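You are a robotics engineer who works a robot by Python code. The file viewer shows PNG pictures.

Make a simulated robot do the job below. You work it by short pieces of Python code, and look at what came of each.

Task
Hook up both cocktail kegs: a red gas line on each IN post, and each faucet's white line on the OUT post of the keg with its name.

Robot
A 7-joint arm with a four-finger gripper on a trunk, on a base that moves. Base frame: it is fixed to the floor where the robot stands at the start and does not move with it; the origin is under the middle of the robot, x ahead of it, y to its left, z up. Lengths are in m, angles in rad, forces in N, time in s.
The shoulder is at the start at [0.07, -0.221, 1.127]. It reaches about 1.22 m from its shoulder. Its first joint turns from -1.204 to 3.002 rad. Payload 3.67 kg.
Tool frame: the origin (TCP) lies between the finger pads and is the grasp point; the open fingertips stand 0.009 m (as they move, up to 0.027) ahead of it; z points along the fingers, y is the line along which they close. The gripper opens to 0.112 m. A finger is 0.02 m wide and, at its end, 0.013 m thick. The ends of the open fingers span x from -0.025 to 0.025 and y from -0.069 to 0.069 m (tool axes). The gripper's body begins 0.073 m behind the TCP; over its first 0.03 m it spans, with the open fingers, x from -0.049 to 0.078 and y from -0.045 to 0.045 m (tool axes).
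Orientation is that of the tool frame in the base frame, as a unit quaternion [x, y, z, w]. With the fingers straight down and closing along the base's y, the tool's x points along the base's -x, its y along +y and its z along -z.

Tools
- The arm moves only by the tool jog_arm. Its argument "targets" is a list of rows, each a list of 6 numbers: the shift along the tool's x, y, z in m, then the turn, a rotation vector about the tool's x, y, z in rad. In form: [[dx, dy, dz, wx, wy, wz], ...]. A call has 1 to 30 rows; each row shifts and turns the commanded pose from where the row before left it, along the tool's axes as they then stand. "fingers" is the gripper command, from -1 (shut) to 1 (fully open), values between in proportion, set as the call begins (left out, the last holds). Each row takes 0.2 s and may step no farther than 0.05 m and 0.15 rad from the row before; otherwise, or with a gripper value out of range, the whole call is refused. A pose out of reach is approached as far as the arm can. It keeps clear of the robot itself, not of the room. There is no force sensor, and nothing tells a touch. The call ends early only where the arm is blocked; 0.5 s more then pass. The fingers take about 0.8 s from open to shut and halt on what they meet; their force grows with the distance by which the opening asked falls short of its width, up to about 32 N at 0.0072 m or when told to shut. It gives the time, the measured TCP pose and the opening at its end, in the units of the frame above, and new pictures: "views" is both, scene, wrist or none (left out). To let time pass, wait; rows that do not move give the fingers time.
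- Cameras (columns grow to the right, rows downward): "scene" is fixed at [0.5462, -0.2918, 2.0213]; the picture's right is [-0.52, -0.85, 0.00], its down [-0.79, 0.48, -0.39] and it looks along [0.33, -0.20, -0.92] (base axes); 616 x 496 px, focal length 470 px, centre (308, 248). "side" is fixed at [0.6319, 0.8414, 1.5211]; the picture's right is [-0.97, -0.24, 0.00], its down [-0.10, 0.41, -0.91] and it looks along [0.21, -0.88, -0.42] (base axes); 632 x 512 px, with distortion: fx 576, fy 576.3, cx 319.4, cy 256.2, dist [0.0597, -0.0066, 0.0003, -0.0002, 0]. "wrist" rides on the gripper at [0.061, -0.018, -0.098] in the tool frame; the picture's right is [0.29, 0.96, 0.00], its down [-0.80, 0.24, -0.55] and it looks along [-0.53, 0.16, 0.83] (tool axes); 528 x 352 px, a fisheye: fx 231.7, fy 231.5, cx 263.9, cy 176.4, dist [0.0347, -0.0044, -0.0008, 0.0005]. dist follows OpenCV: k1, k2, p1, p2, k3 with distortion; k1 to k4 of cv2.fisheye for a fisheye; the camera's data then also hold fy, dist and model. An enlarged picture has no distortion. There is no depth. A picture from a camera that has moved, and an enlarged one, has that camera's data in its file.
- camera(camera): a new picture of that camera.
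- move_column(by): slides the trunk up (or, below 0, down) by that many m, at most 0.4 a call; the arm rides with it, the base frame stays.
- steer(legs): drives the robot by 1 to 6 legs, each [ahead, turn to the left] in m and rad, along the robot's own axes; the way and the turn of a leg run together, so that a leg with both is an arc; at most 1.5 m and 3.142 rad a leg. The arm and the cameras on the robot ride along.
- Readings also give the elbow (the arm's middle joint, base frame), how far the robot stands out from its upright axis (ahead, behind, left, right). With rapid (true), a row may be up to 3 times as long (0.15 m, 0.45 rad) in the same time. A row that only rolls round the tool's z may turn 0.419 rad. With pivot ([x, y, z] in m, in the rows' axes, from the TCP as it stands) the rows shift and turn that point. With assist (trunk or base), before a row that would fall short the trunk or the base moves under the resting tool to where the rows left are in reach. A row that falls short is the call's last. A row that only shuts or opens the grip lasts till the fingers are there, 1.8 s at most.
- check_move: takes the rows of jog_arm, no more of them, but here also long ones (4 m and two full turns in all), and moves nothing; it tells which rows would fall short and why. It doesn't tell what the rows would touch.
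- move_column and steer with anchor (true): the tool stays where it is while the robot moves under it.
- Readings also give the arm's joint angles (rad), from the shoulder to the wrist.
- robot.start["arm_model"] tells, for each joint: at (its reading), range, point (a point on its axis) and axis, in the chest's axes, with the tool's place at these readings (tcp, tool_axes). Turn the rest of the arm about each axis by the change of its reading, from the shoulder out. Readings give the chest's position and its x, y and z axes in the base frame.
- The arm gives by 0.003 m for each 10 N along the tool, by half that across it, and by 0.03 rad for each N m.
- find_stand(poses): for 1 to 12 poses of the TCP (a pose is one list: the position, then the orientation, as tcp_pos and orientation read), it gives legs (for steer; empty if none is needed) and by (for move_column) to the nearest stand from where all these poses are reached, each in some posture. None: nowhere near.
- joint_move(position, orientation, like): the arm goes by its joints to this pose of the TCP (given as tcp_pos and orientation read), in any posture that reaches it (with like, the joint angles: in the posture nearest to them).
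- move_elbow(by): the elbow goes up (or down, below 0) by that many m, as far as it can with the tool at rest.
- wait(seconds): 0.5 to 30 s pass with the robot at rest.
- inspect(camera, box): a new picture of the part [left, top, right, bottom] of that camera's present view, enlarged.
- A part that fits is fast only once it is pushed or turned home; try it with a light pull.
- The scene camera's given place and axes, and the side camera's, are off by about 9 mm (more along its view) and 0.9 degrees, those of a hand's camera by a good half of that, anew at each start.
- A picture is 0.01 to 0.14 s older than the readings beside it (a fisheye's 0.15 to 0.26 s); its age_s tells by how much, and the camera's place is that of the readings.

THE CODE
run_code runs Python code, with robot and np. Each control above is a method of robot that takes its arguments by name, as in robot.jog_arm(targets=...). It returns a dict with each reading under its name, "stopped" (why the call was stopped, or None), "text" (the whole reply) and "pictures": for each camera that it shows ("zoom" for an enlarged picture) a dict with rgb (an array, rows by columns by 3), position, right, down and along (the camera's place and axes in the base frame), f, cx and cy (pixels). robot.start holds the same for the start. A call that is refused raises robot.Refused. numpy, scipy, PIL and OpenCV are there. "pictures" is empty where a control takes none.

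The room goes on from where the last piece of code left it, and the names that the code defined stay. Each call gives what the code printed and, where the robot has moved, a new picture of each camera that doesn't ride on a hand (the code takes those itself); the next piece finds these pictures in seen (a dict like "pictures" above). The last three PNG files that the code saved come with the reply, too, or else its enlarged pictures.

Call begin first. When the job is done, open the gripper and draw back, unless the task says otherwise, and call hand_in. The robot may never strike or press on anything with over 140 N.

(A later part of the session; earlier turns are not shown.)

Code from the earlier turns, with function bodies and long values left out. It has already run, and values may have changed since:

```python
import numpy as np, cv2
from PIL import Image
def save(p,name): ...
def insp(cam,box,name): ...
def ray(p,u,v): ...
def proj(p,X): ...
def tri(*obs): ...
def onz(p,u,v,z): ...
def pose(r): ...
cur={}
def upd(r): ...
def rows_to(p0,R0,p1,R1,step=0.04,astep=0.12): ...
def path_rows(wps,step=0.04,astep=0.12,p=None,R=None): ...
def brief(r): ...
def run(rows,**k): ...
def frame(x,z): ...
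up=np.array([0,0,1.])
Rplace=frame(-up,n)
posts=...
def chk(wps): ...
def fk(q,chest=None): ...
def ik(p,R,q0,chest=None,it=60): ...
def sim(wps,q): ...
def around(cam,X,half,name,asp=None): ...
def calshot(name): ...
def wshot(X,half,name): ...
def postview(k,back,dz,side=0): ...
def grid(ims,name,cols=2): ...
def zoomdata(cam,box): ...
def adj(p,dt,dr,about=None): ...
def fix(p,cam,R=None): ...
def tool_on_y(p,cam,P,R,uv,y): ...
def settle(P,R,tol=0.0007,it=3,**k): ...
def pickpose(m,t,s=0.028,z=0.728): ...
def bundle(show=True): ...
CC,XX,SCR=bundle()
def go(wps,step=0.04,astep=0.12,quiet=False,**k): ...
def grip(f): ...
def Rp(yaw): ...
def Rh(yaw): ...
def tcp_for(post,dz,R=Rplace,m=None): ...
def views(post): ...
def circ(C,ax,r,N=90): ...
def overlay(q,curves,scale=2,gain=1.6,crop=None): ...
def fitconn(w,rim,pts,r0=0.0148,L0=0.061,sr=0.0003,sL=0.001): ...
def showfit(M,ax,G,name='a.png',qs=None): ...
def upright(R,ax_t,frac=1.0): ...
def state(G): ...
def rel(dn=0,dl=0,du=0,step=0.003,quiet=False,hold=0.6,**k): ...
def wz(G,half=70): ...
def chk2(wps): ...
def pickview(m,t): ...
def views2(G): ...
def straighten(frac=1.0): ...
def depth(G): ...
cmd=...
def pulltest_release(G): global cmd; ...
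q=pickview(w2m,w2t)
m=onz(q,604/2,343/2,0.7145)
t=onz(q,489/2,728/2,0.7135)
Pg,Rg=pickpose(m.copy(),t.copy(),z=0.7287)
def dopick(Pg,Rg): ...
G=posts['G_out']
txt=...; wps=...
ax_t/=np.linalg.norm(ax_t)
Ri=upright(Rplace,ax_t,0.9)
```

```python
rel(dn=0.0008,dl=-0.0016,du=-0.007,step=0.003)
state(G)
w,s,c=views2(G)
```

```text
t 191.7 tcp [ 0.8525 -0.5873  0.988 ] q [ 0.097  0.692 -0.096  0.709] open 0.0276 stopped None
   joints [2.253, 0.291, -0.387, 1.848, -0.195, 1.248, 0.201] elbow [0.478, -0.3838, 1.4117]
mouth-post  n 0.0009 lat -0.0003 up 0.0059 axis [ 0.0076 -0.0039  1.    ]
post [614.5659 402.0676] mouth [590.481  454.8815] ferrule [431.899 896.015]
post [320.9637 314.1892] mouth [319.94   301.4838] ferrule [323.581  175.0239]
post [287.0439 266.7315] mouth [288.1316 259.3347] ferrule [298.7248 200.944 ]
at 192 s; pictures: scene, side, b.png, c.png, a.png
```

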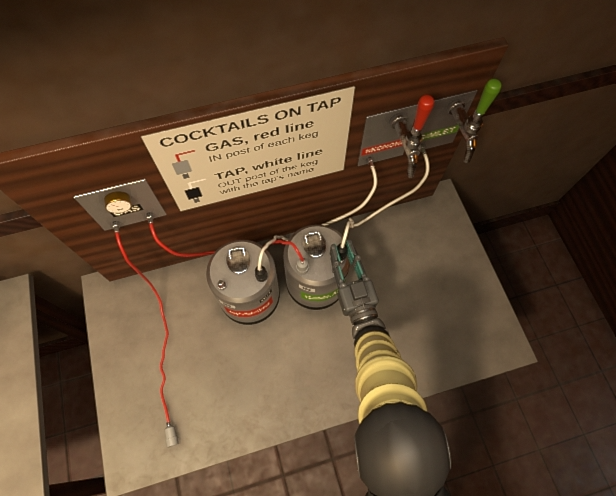

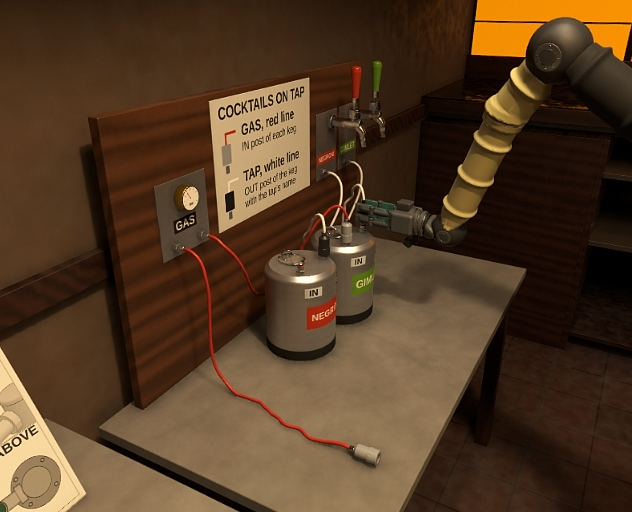

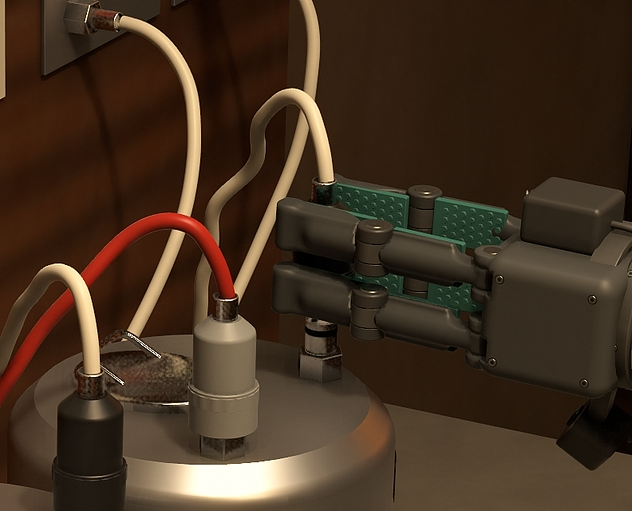

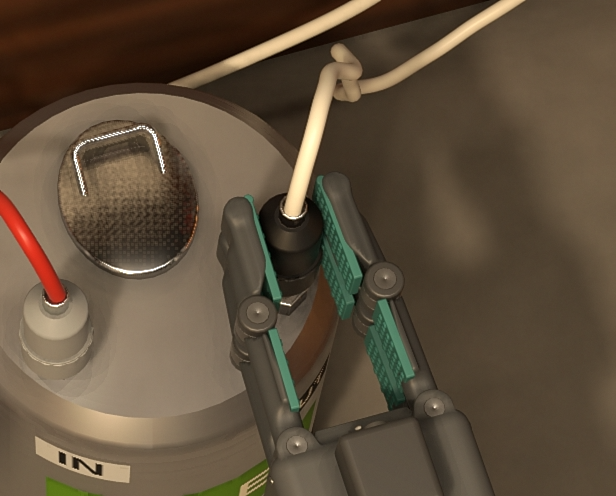

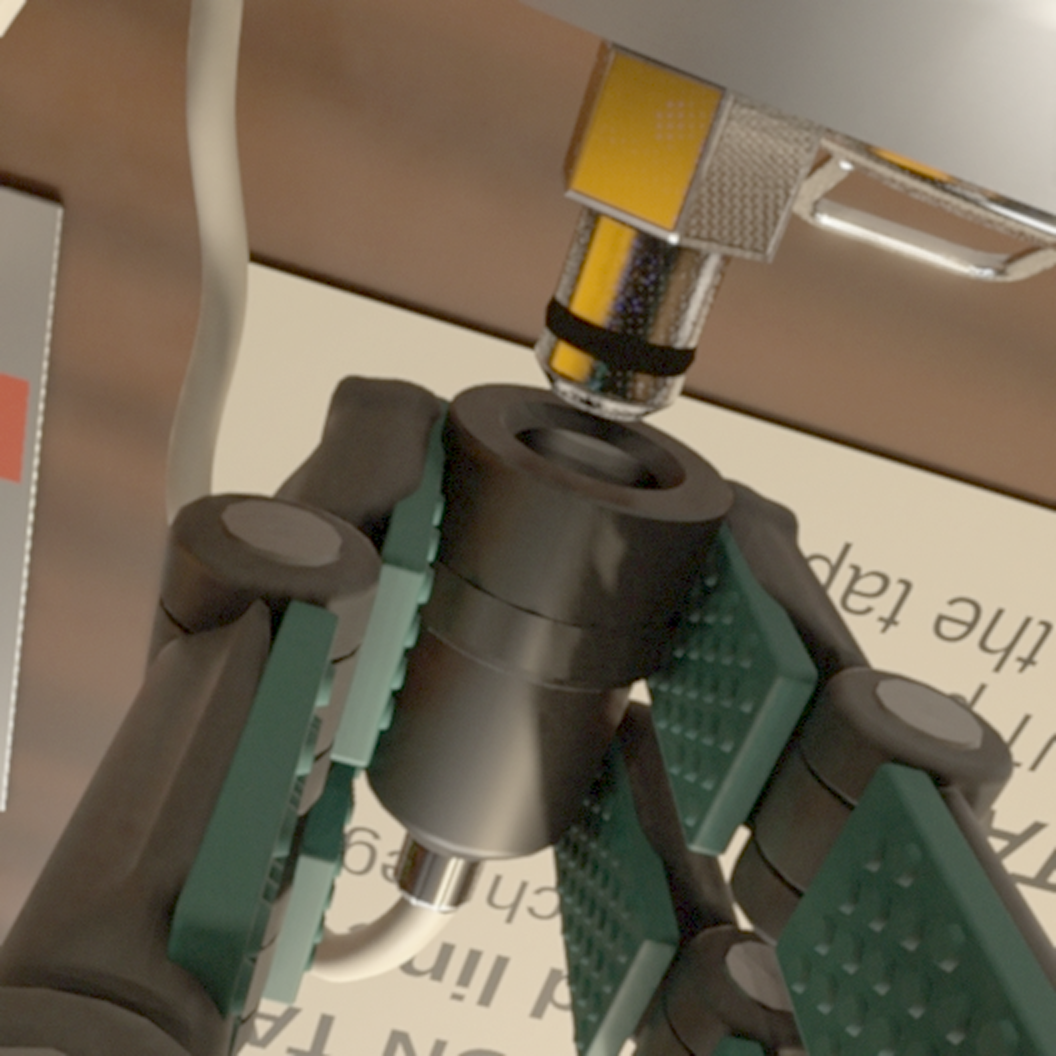

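```python
def insert(G,dn=0,dl=0):
    global cmd
    ims=[];cmd=depth(G)
    d=cmd+0.004
    rel(dn=dn,dl=dl,du=-d,step=0.002,quiet=True);cmd-=d;print('cmd %.4f'%cmd,end=' ');state(G);ims.append(wz(G))
    for d in (0.006,0.005,0.004,0.002,0.002,0.002,0.002):
        rel(du=-d,step=0.002,quiet=True);cmd-=d;print('cmd %.4f'%cmd,cur['r']['opening'],end=' ');state(G)
        if len(ims)<3: ims.append(wz(G))
        if depth(G)<-0.0153: break
        if cmd>-0.016 and depth(G)-cmd>0.006: print('early resistance');break
    ims.append(wz(G));grid(ims,'a.png')
insert(G,dn=-0.0005,dl=-0.0005)
```

```text
cmd -0.0040 mouth-post  n 0.0011 lat -0.0009 up -0.0038 axis [ 0.0052 -0.0007  1.    ]
cmd -0.0100 0.0276 mouth-post  n 0.0001 lat -0.0018 up -0.0104 axis [0.0043 0.0036 1.    ]
cmd -0.0150 0.0276 mouth-post  n -0.0002 lat -0.0019 up -0.0116 axis [-0.0054  0.005   1.    ]
cmd -0.0190 0.0276 mouth-post  n 0.0008 lat -0.0009 up -0.0149 axis [-0.0043  0.0034  1.    ]
cmd -0.0210 0.0276 mouth-post  n 0.0009 lat -0.0012 up -0.0173 axis [-0.0041  0.0048  1.    ]
at 199 s; pictures: scene, side, tmp.png, a.png
```

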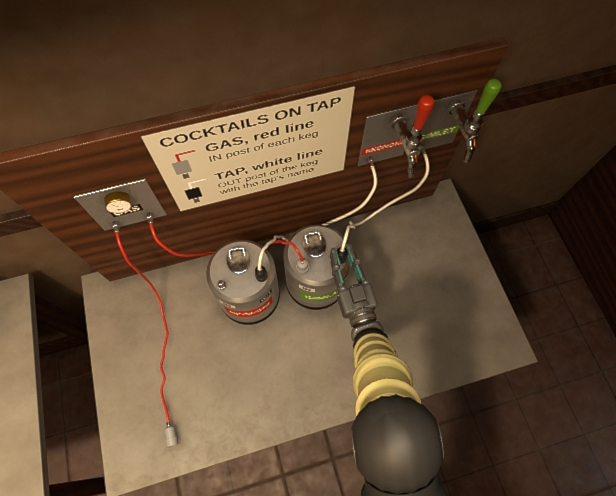

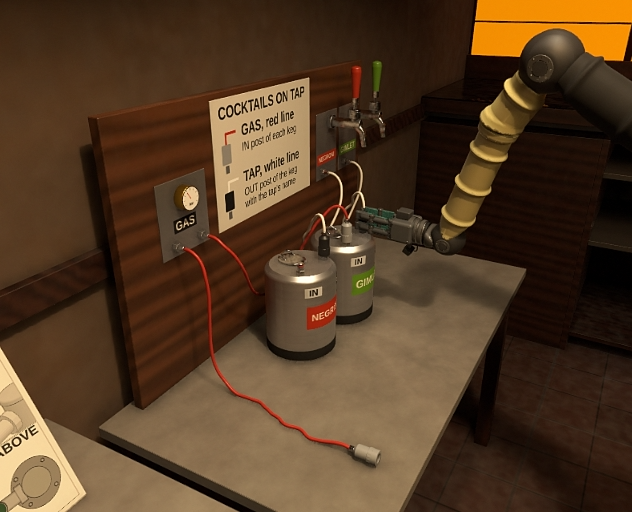

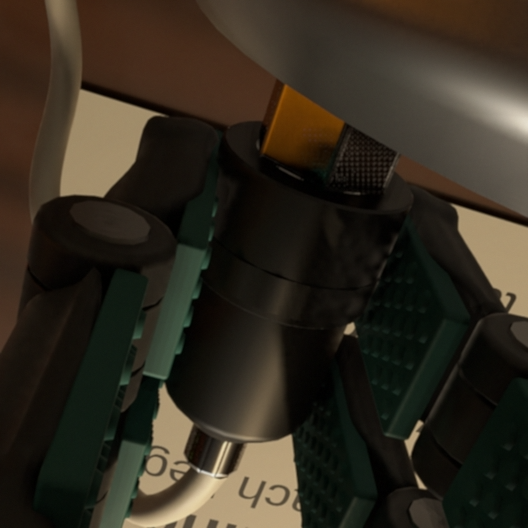

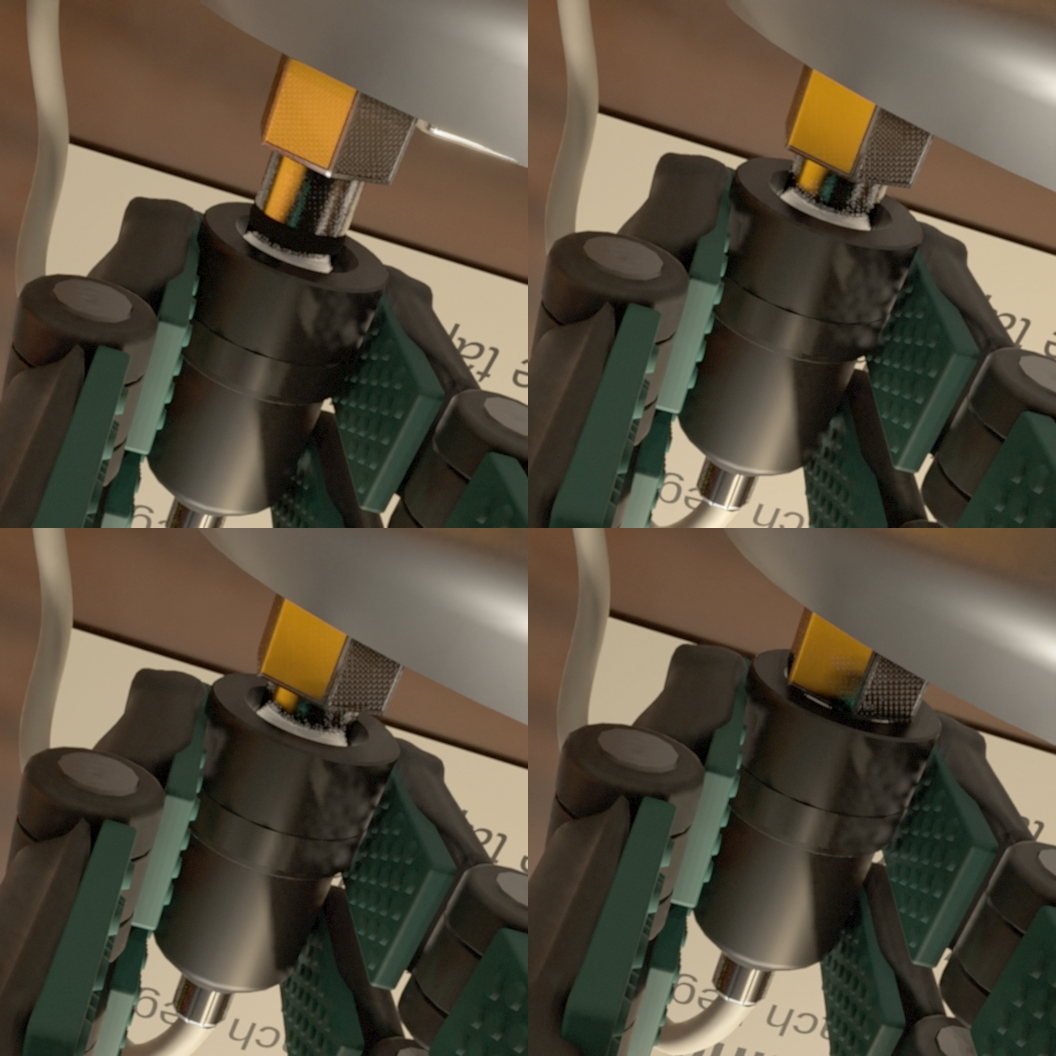

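```python
rel(du=-0.002,step=0.002,quiet=True);cmd-=0.002;state(G)
pulltest_release(G)
```

```text
mouth-post  n 0.0010 lat -0.0012 up -0.0174 axis [-0.0069  0.0052  1.    ]
mouth-post  n 0.0010 lat -0.0012 up -0.0174 axis [-0.0122  0.0073  0.9999]
neutral mouth-post  n 0.0009 lat -0.0012 up -0.0175 axis [-0.      0.0028  1.    ]
pull mouth-post  n 0.0009 lat -0.0012 up -0.0174 axis [ 0.0094 -0.0014  1.    ]
mouth-post  n 0.0008 lat -0.0012 up -0.0174 axis [0.0068 0.0004 1.    ]
opening 0.0584
t 208.5 tcp [ 0.784  -0.5693  0.9741] q [ 0.097  0.691 -0.099  0.709] open 0.0584 stopped None
   joints [2.281, 0.297, -0.408, 2.009, -0.204, 1.388, 0.173] elbow [0.4665, -0.392, 1.4231]
at 208 s; pictures: scene, side, a.png, b.png, c.png
```

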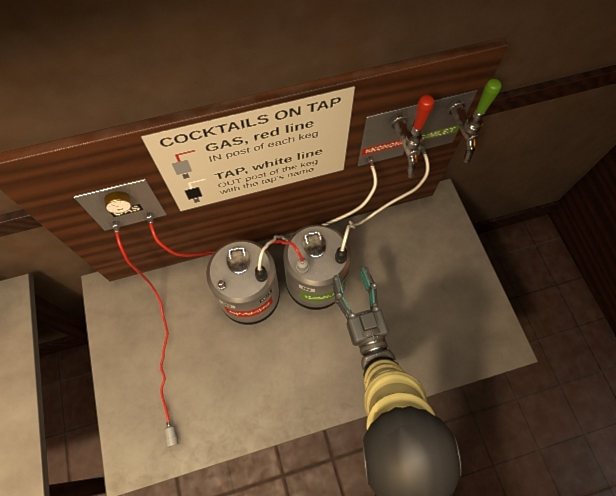

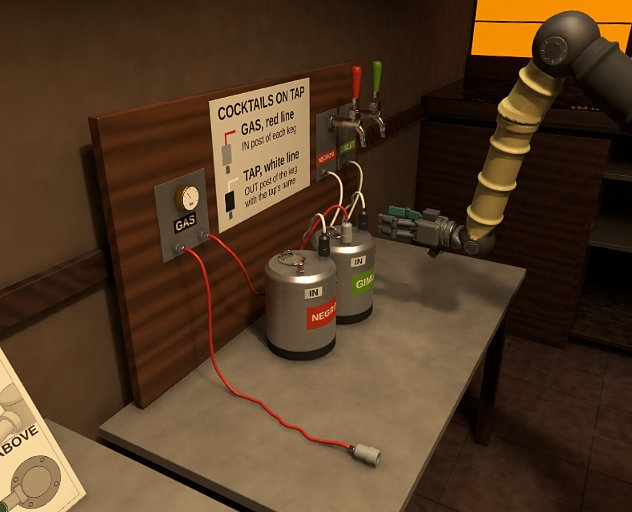

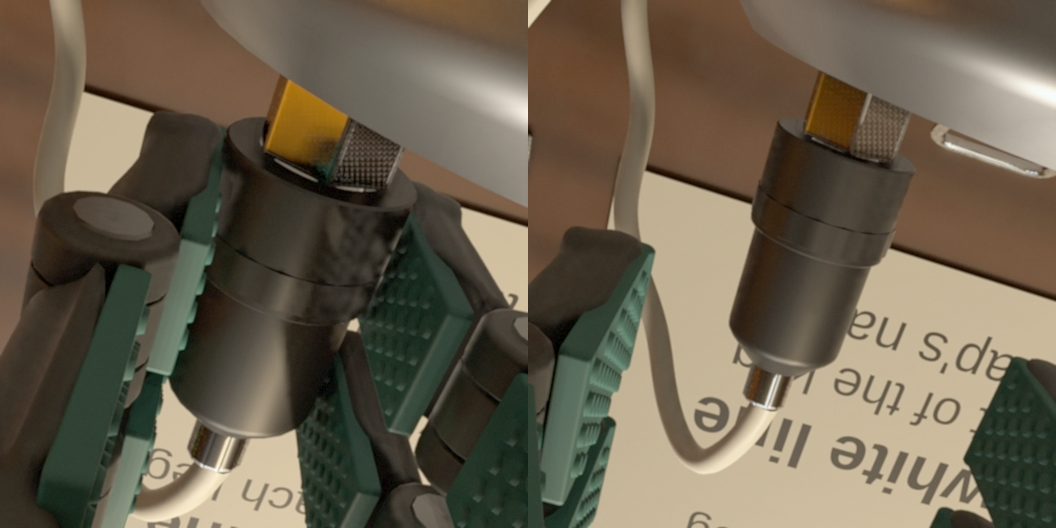

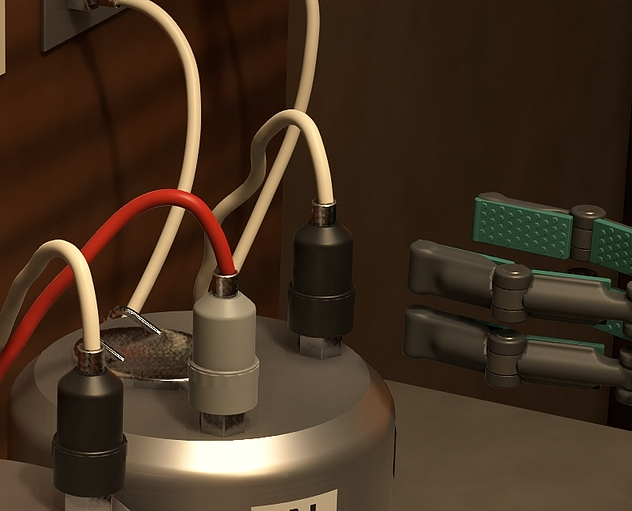

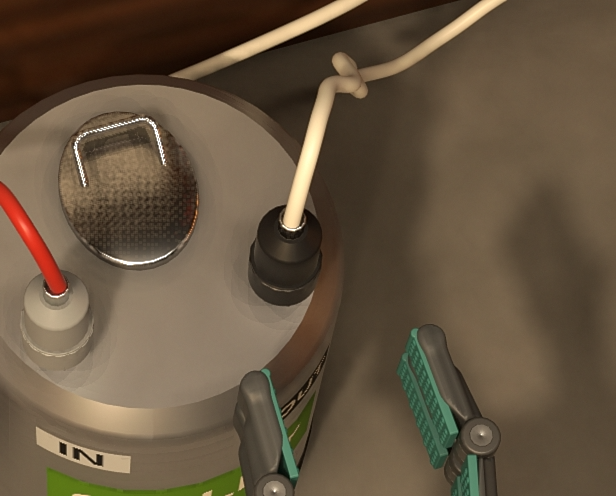

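```python
g1m,g1t=XX['g1m'].copy(),XX['g1t'].copy();g1t=g1m+(g1t-g1m)/np.linalg.norm(g1t-g1m)*0.060
Pg,Rg=pickpose(g1m.copy(),g1t.copy(),z=0.7287);print(Pg,Rg.apply([-1,0,0]))
go([([0.74,-0.53,1.08],Rplace)],step=0.03)
for yaw in (-0.35,-0.27,-0.45,-0.2):
    wps=[([0.75,-0.44,1.08],Rh(yaw)),([0.65,-0.40,1.02],Rp(yaw)),([0.70,-0.05,1.0],Rg),(Pg+0.15*up,Rg)]
    txt=robot.check_move(targets=path_rows(wps+[(Pg,Rg)],0.07,0.15))['text'];print(yaw,txt)
    if 'every row' in txt: break
assert 'every row' in txt
go(wps,fingers=0.1)
go([(Pg+0.035*up,Rg)],step=0.02)
q=pickview(g1m,g1t)
```

```text
[ 0.7507 -0.0056  0.7287] [ 0.9684 -0.2495  0.    ]
t 210.5 tcp [ 0.7419 -0.5302  1.078 ] q [ 0.098  0.699 -0.095  0.702] open 0.0584 stopped None
   joints [2.519, 0.192, -0.466, 2.19, -0.223, 1.295, 0.192] elbow [0.3913, -0.3365, 1.5175]
-0.35 every row is in reach
t 217.6 tcp [ 0.7451 -0.0026  0.8824] q [ 0.125  0.992 -0.001  0.001] open 0.0612 stopped None
   joints [2.382, -0.244, 0.204, 1.714, 0.049, -0.639, 0.529] elbow [0.4411, -0.0893, 1.4657]
t 219.9 tcp [ 0.7529 -0.0075  0.7605] q [ 0.126  0.992 -0.001 -0.004] open 0.0612 stopped None
   joints [2.18, -0.265, 0.159, 1.655, 0.044, -0.51, 0.52] elbow [0.4996, -0.0782, 1.3847]
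[315.9478 168.0277] [247.3656 368.5398]
at 220 s; pictures: scene, side, tmp.png, a.png, b.png
```

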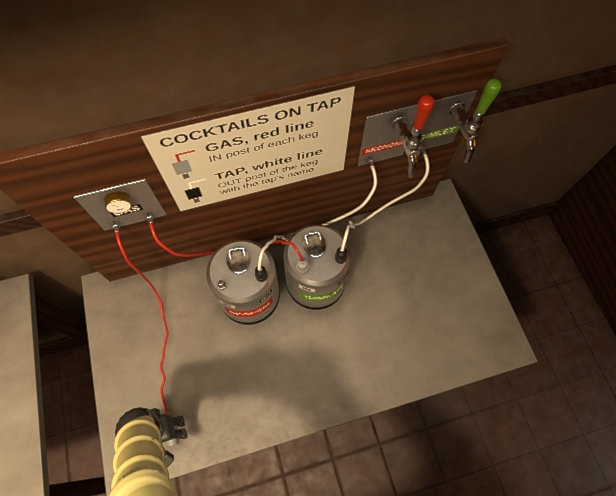

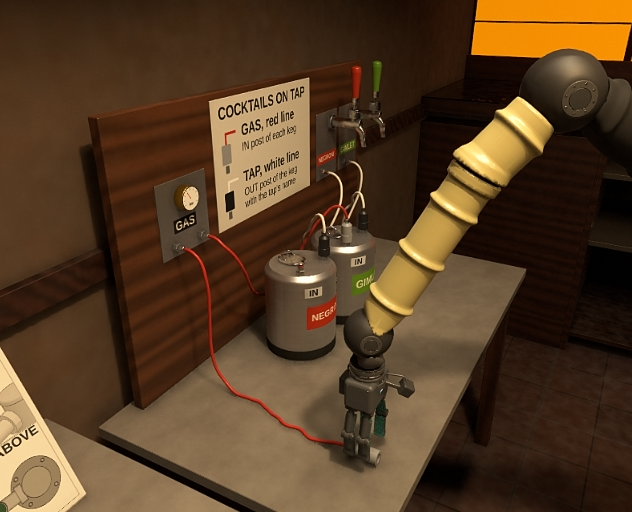

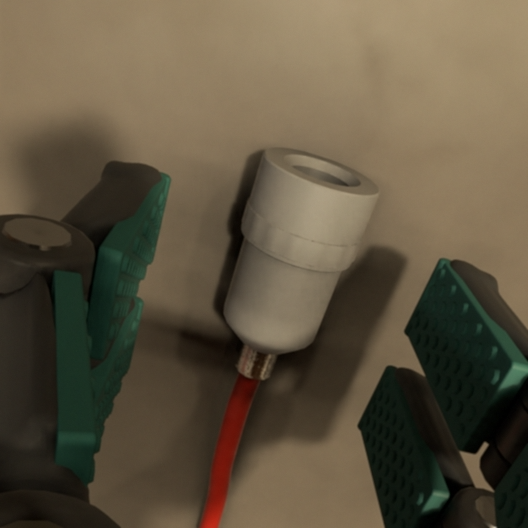

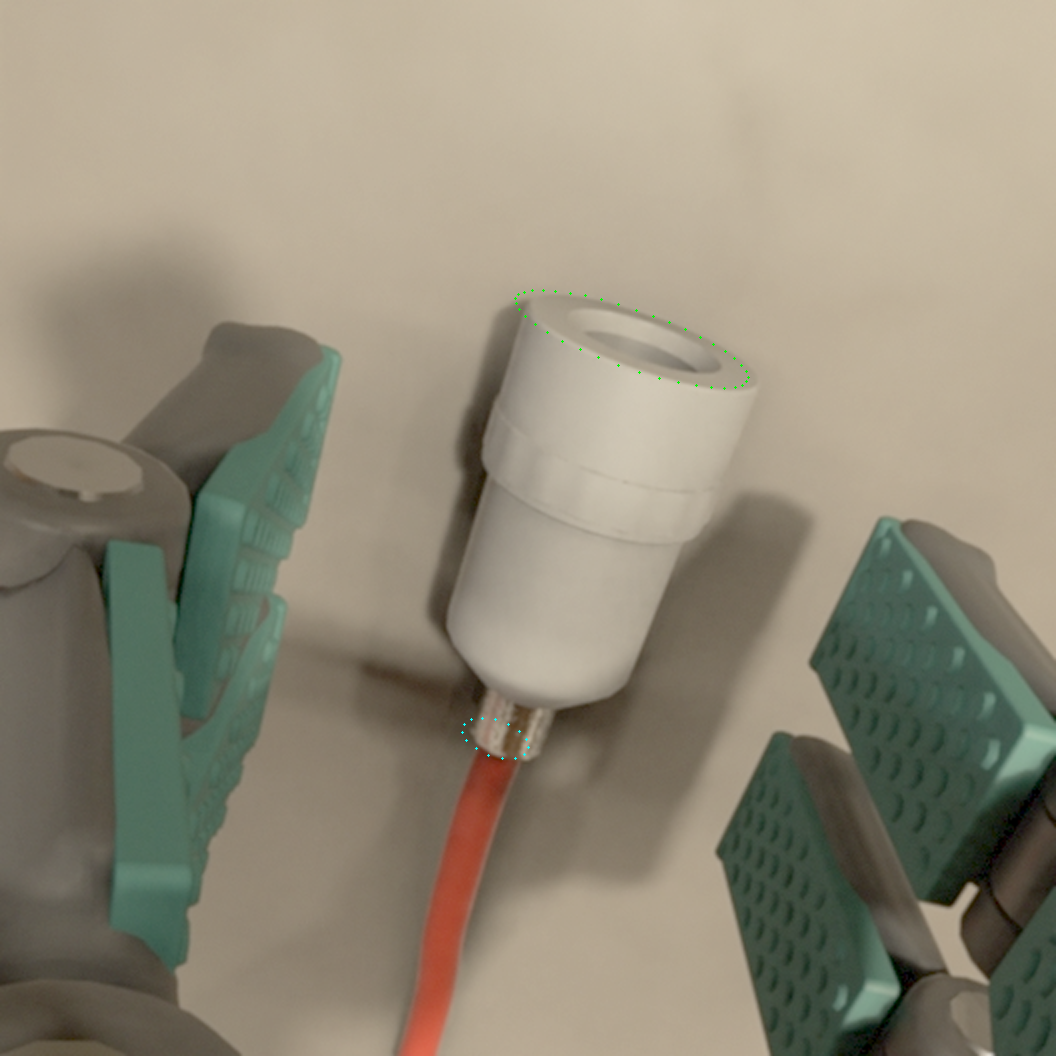

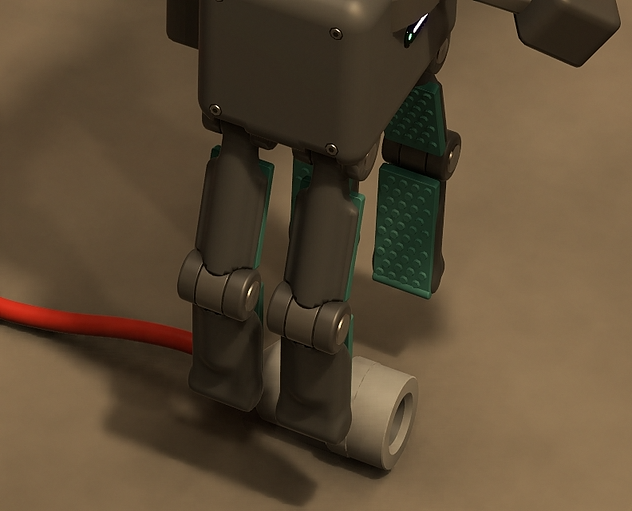

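```python
m=onz(q,643/2,342/2,0.7145);t=onz(q,506/2,743/2,0.7135);print(m,t,np.linalg.norm(m-t))
Pg,Rg=pickpose(m.copy(),t.copy(),z=0.7287);print(Pg,Rg.apply([-1,0,0]))
dopick(Pg,Rg)
```

```text
[0.7242 0.0028 0.7145] [ 0.7821 -0.0119  0.7135] 0.05974245723603306
[ 0.7513 -0.0041  0.7287] [ 0.9694 -0.2455  0.    ]
t 221.6 tcp [ 0.752  -0.0075  0.7366] q [0.121 0.993 0.002 0.001] open 0.0612 stopped None
   joints [2.147, -0.271, 0.154, 1.649, 0.04, -0.469, 0.517] elbow [0.5081, -0.0758, 1.3693]
t 223.3 tcp [ 0.7514 -0.0032  0.7284] q [ 0.126  0.992 -0.002  0.   ] open 0.0612 stopped None
   joints [2.131, -0.283, 0.147, 1.639, 0.045, -0.471, 0.529] elbow [0.5117, -0.0699, 1.361]
opening 0.0362
opening 0.0276
t 227.6 tcp [ 0.7493 -0.0039  0.7687] q [ 0.126  0.992 -0.002 -0.001] open 0.0276 stopped None
   joints [2.201, -0.274, 0.162, 1.669, 0.049, -0.51, 0.525] elbow [0.4941, -0.0767, 1.3931]
at 228 s; pictures: scene, side, b.png, c.png
```

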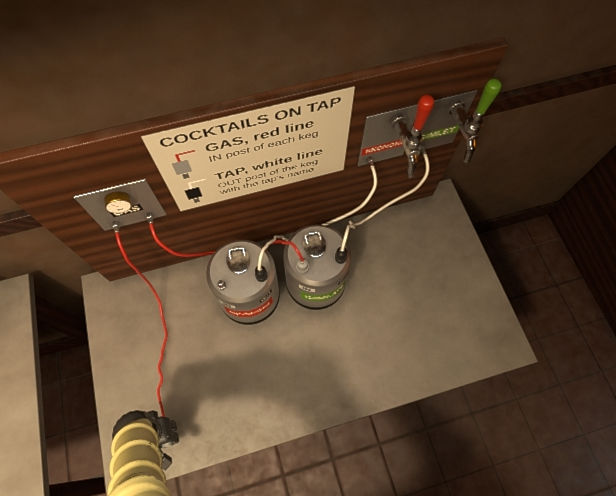

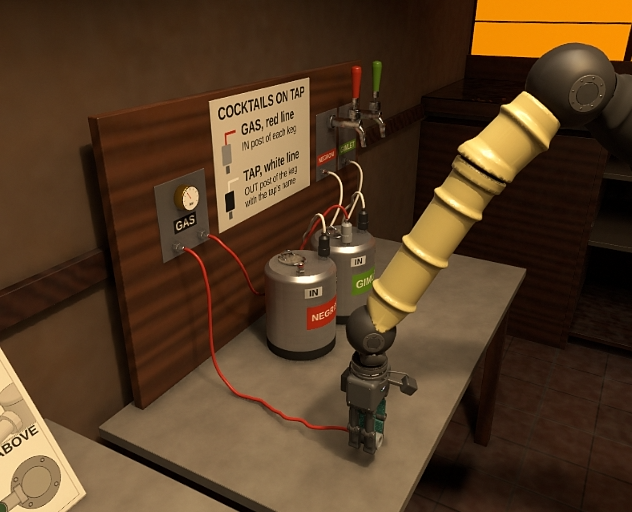

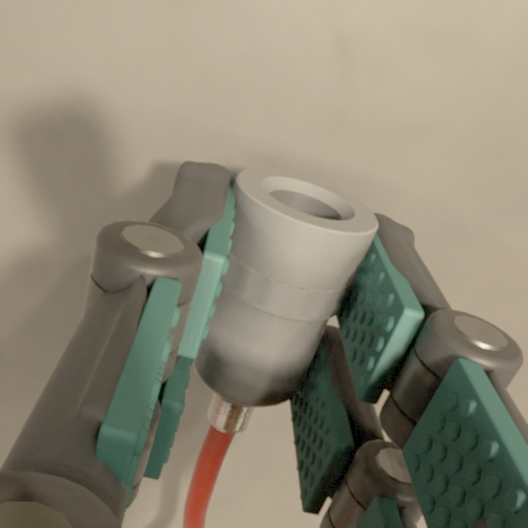

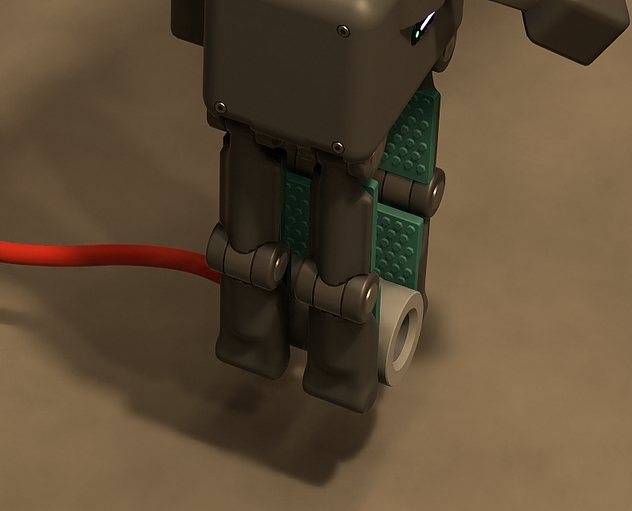

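```python
G=posts['N_in']
mouth_t=np.array([0.0263,-0.0003,0.0128]);ax_t=np.array([-1,0.003,0.030]);ax_t/=np.linalg.norm(ax_t)
Ri=upright(Rplace,ax_t,0.95)
for yaw in (0.12,0.2,0.05,0.3):
    wps=[([0.735,-0.07,1.0],Rp(yaw)),([0.80,-0.09,1.10],Rh(yaw)),([0.93,-0.20,1.07],Rh(-0.15)),(tcp_for(G,0.06,Ri),Ri)]
    txt=robot.check_move(targets=path_rows(wps+[(tcp_for(G,-0.02,Ri),Ri)],0.06,0.15))['text'];print(yaw,txt)
    if 'every row' in txt: break
assert 'every row' in txt
go(wps,step=0.025,astep=0.1)
insp('scene',[80,180,330,380],'a.png');insp('side',[150,170,400,372],'b.png');
```

```text
0.12 every row is in reach
t 237.2 tcp [ 0.9455 -0.2986  1.0416] q [ 0.095  0.689 -0.095  0.712] open 0.0276 stopped None
   joints [2.295, -0.037, -0.068, 1.827, 0.281, 1.133, -0.047] elbow [0.4813, -0.206, 1.4437]
at 237 s; pictures: scene, side, a.png, b.png
```

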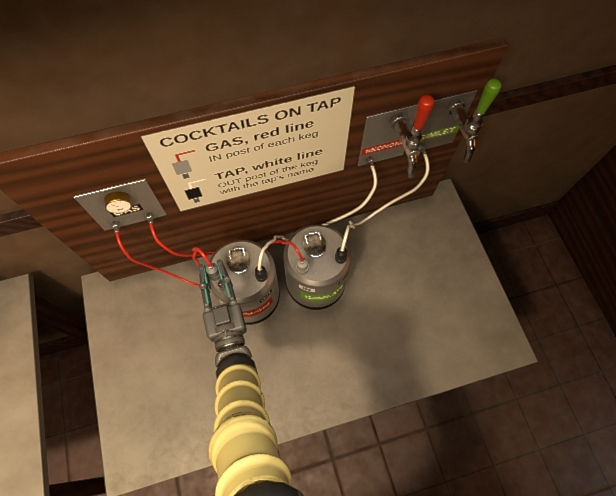

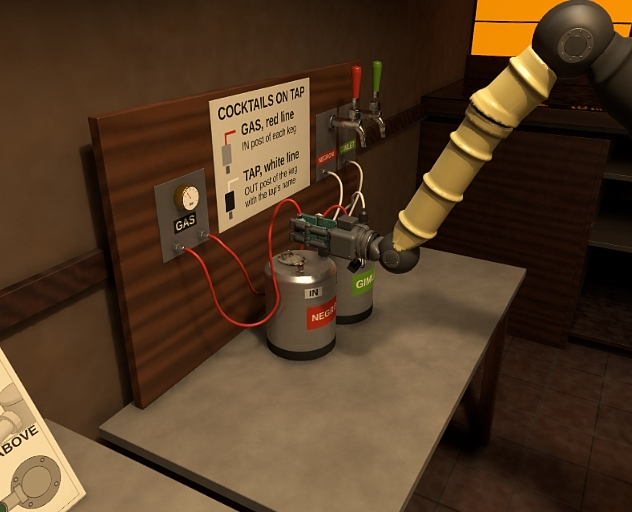

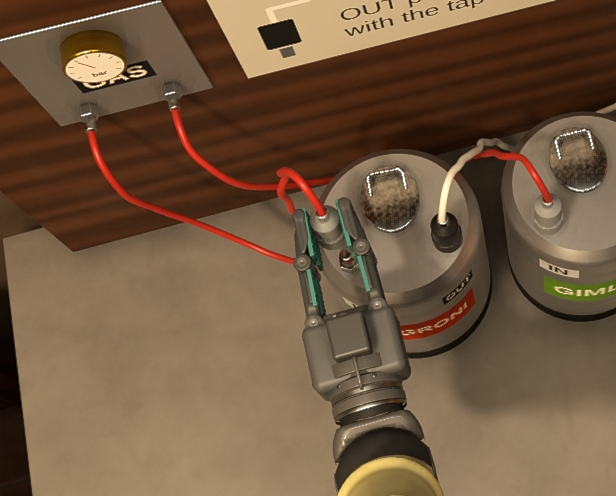

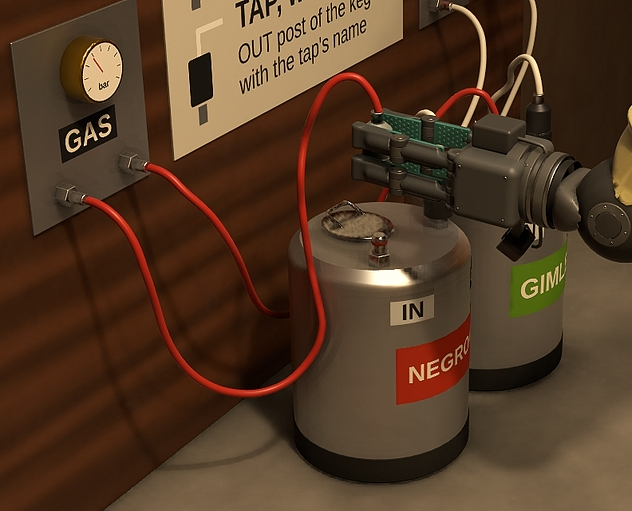

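```python
go([(tcp_for(G,0.008,Ri),Ri)],step=0.008)
state(G)
w,s,c=views2(G)
```

```text
t 239.7 tcp [ 0.9462 -0.3009  0.991 ] q [ 0.096  0.689 -0.095  0.712] open 0.0276 stopped None
   joints [2.211, -0.033, -0.068, 1.805, 0.278, 1.19, -0.033] elbow [0.509, -0.2092, 1.4077]
mouth-post  n 0.0008 lat -0.0005 up 0.0087 axis [-0.0027 -0.0021  1.    ]
post [626.7093 373.254 ] mouth [590.7016 453.7997] ferrule [433.4133 894.0254]
post [324.944  316.4528] mouth [323.5411 294.9333] ferrule [322.2334 150.3435]
post [302.8825 265.8195] mouth [300.0958 256.648 ] ferrule [274.1804 206.0649]
at 240 s; pictures: scene, side, b.png, c.png, a.png
```

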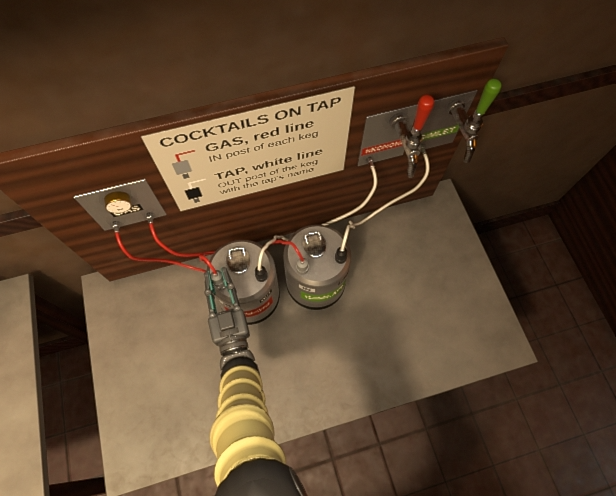

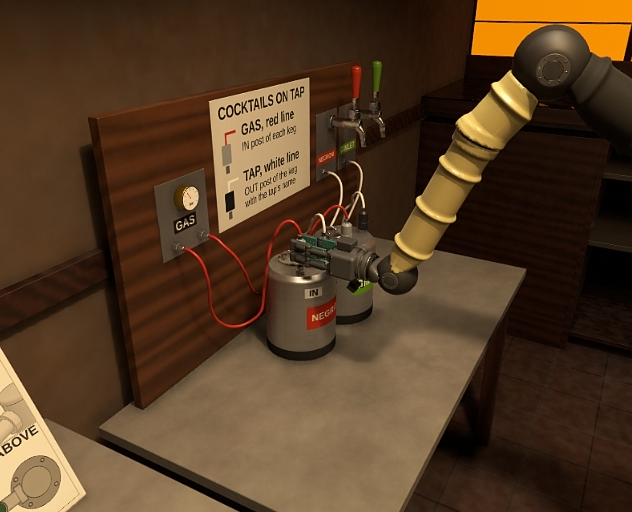

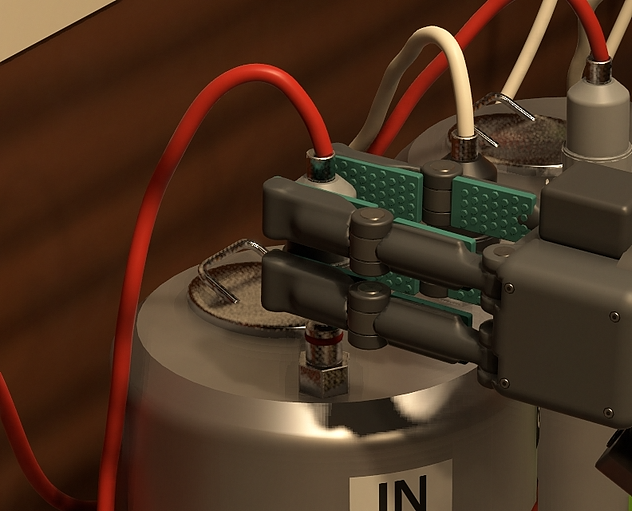

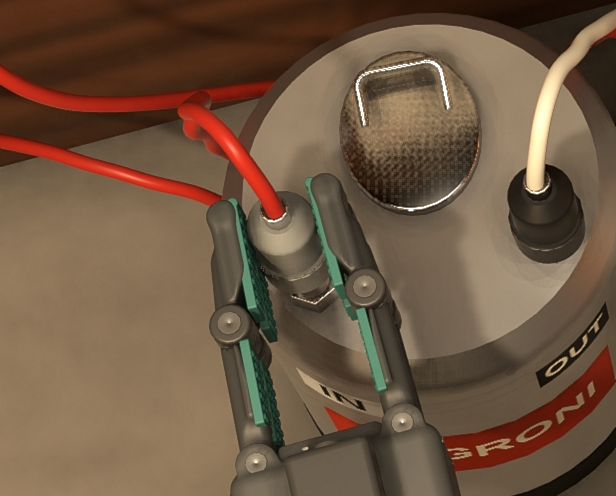

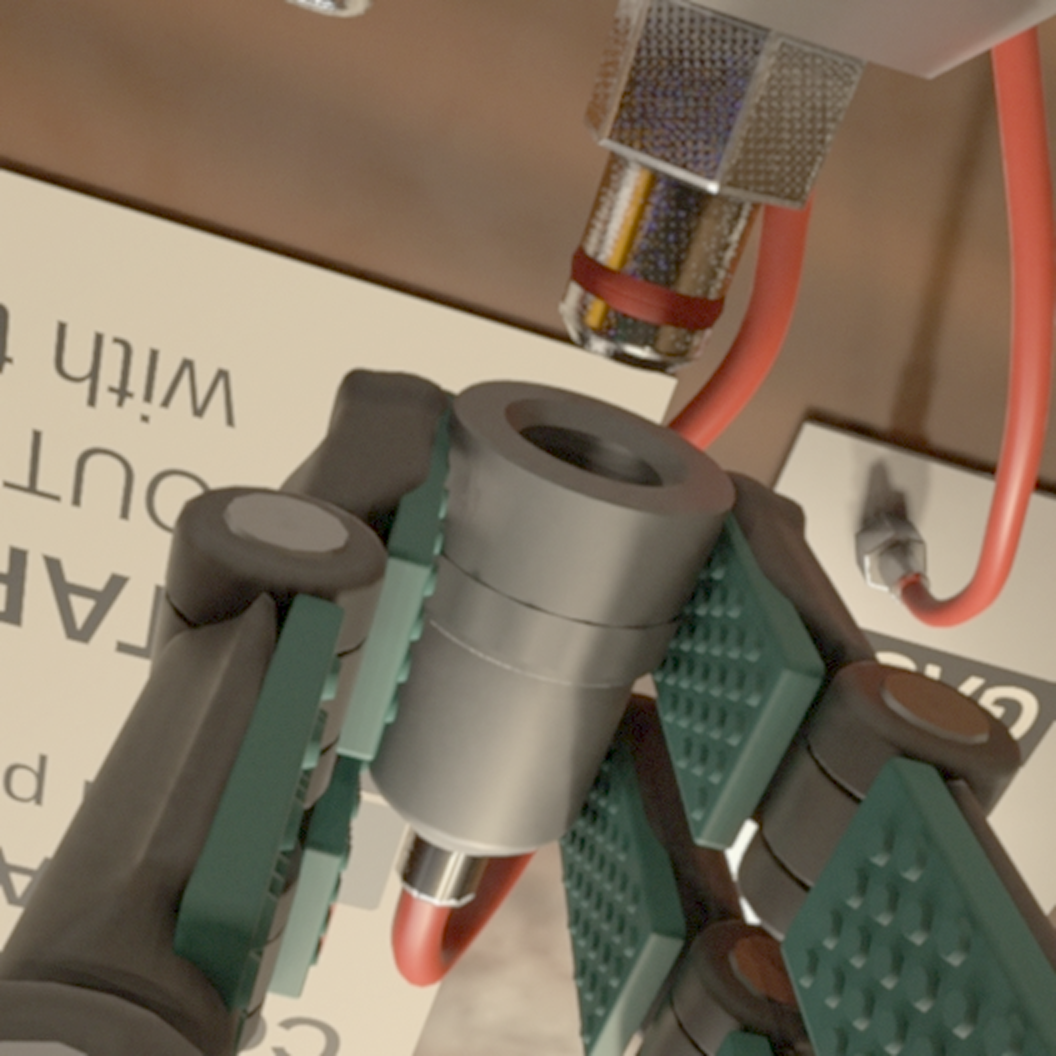

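```python
insert(G,dn=-0.0005,dl=0.0002)
```

```text
cmd -0.0040 mouth-post  n 0.0003 lat -0.0008 up -0.0032 axis [-0.0027 -0.0021  1.    ]
cmd -0.0100 0.0276 mouth-post  n 0.0013 lat -0.0010 up -0.0083 axis [-0.0083 -0.0014  1.    ]
cmd -0.0150 0.0276 mouth-post  n 0.0002 lat -0.0010 up -0.0110 axis [-0.0051  0.001   1.    ]
cmd -0.0190 0.0276 mouth-post  n 0.0008 lat -0.0007 up -0.0127 axis [-0.0107  0.0018  0.9999]
cmd -0.0210 0.0276 mouth-post  n 0.0009 lat -0.0019 up -0.0129 axis [-0.0134  0.0036  0.9999]
cmd -0.0230 0.0276 mouth-post  n -0.0005 lat -0.0015 up -0.0137 axis [-0.022   0.0033  0.9998]
cmd -0.0250 0.0276 mouth-post  n 0.0005 lat -0.0018 up -0.0182 axis [-0.0164  0.0026  0.9999]
at 249 s; pictures: scene, side, tmp.png, a.png
```

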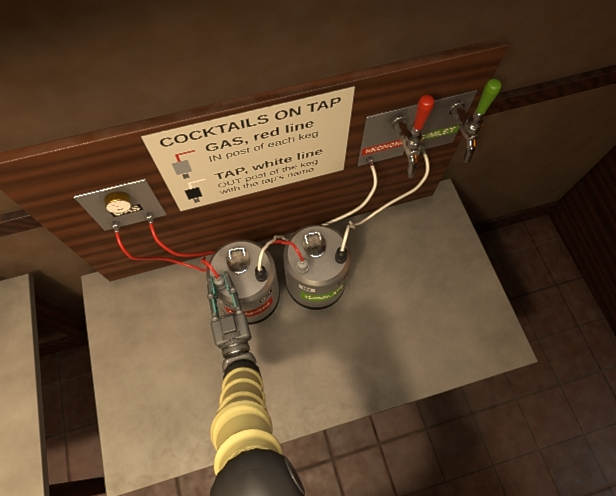

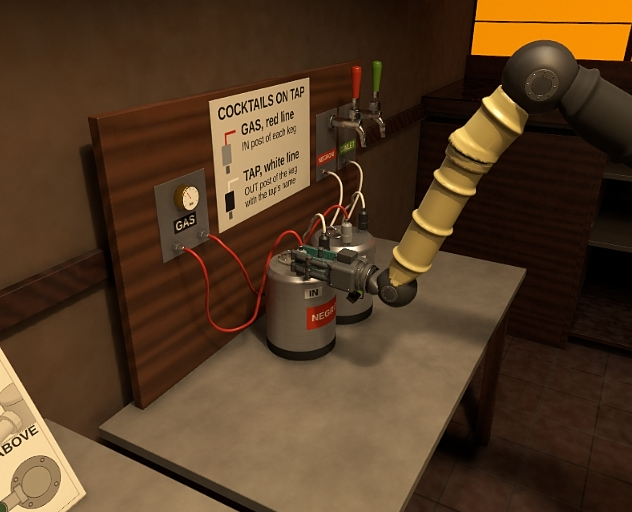

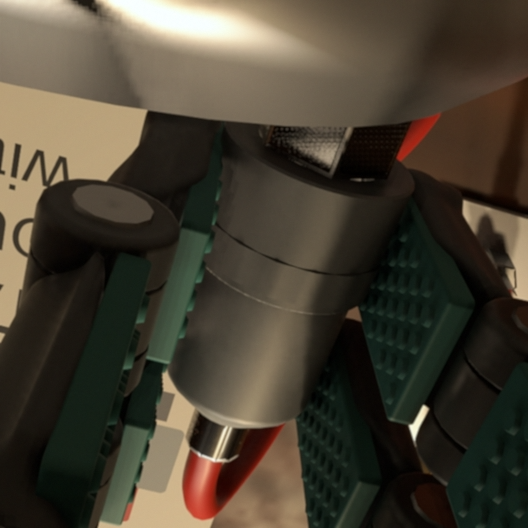

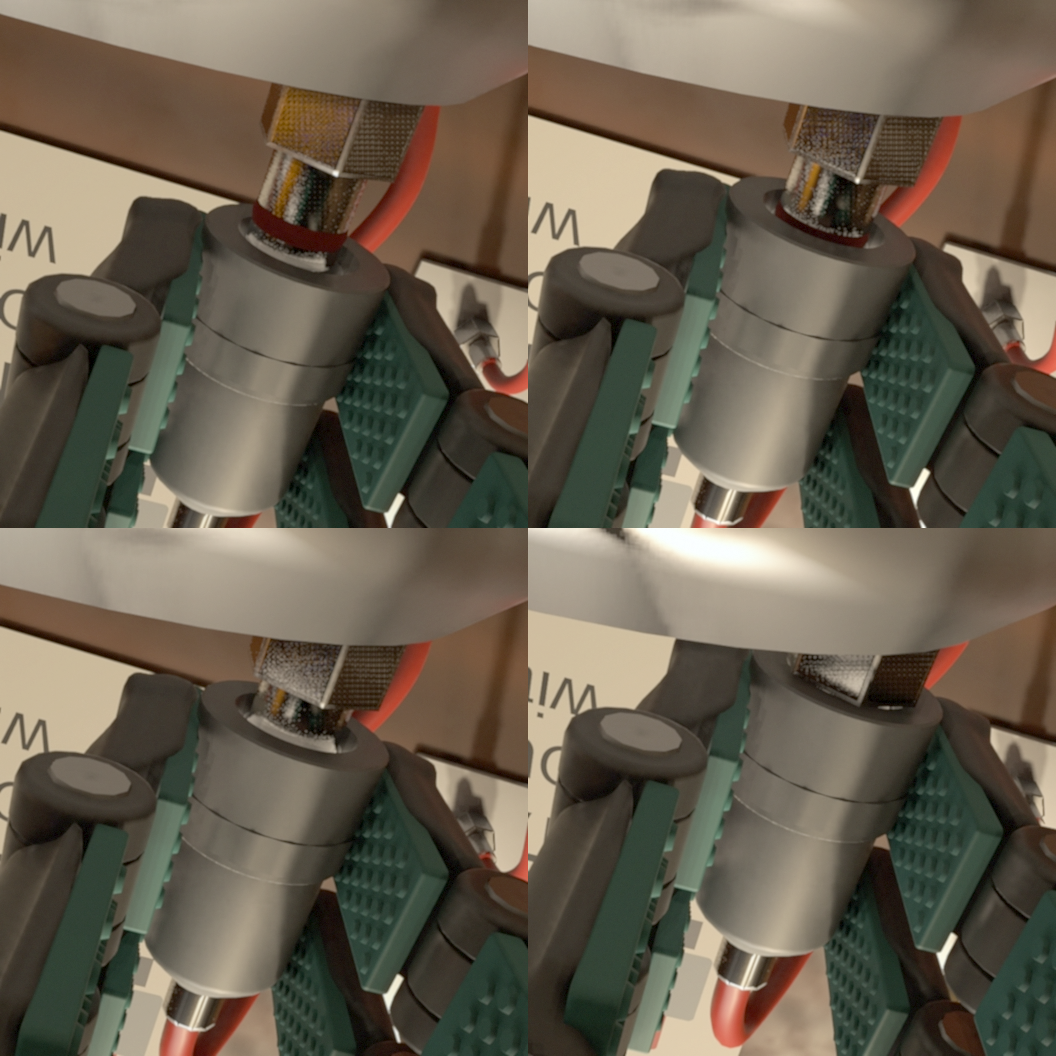

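```python
pulltest_release(G)
```

```text
mouth-post  n 0.0006 lat -0.0018 up -0.0181 axis [-0.019   0.0044  0.9998]
neutral mouth-post  n 0.0005 lat -0.0017 up -0.0182 axis [0.0005 0.0003 1.    ]
pull mouth-post  n 0.0004 lat -0.0018 up -0.0181 axis [ 0.0087 -0.0023  1.    ]
mouth-post  n 0.0004 lat -0.0018 up -0.0181 axis [ 0.0059 -0.0019  1.    ]
opening 0.0581
t 258.3 tcp [ 0.8789 -0.2808  0.9776] q [ 0.097  0.691 -0.096  0.709] open 0.0581 stopped None
   joints [2.244, -0.058, -0.042, 1.969, 0.302, 1.311, -0.012] elbow [0.5011, -0.1939, 1.4206]
at 258 s; pictures: scene, side, a.png, b.png, c.png
```

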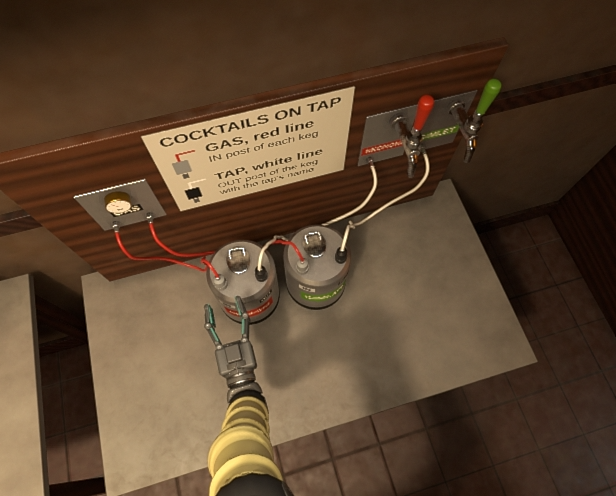

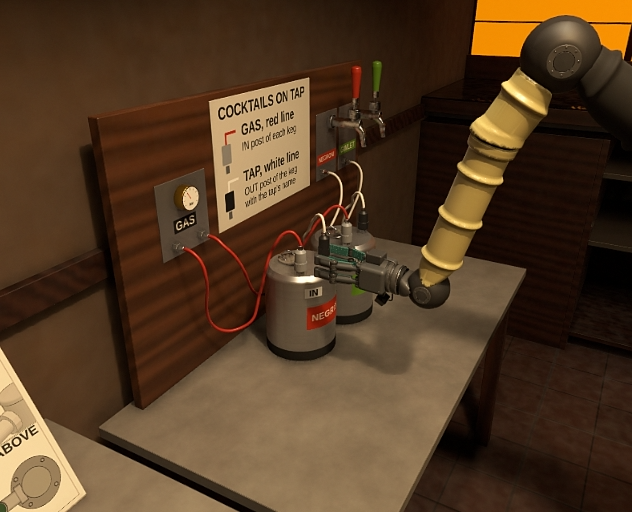

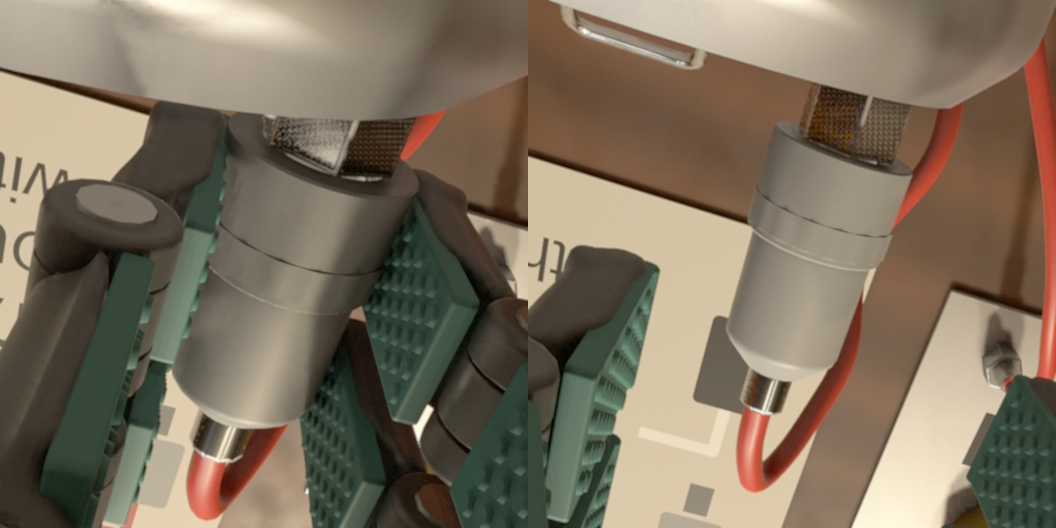

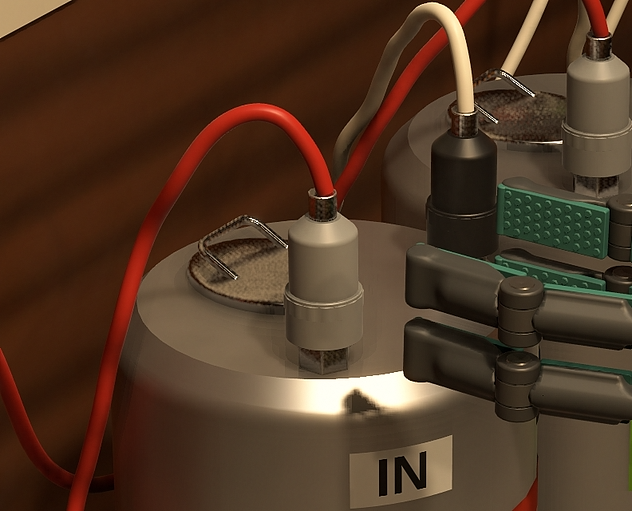

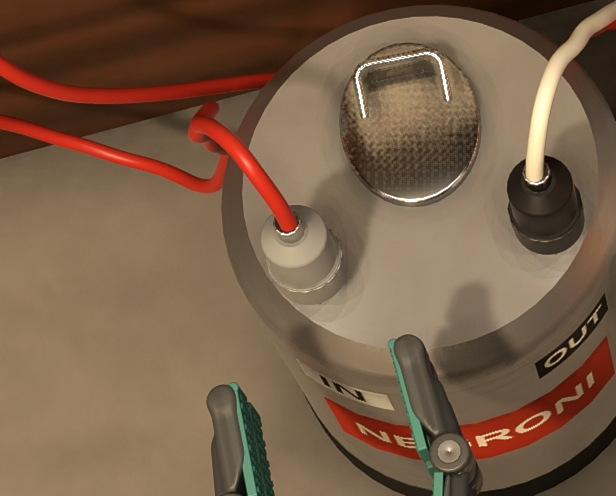

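```python
go([([0.80,-0.26,1.02],Rplace),([0.72,-0.24,1.08],Rplace)],step=0.03)
grip(1.0);upd(robot.wait(seconds=3))
insp('side',[250,190,400,370],'a.png');insp('scene',[190,70,515,335],'b.png');insp('side',[280,60,410,250],'c.png');brief(cur['r'])
```

```text
t 260.9 tcp [ 0.7183 -0.2392  1.0778] q [ 0.094  0.699 -0.094  0.702] open 0.0581 stopped None
   joints [2.569, -0.11, 0.049, 2.382, 0.377, 1.382, -0.005] elbow [0.3776, -0.1651, 1.5437]
opening 0.1119
t 265.1 tcp [ 0.7178 -0.2401  1.0785] q [ 0.095  0.699 -0.095  0.702] open 0.1119 stopped None
   joints [2.571, -0.11, 0.049, 2.382, 0.377, 1.381, -0.005] elbow [0.3776, -0.1651, 1.5437]
at 265 s; pictures: scene, side, a.png, b.png, c.png
```

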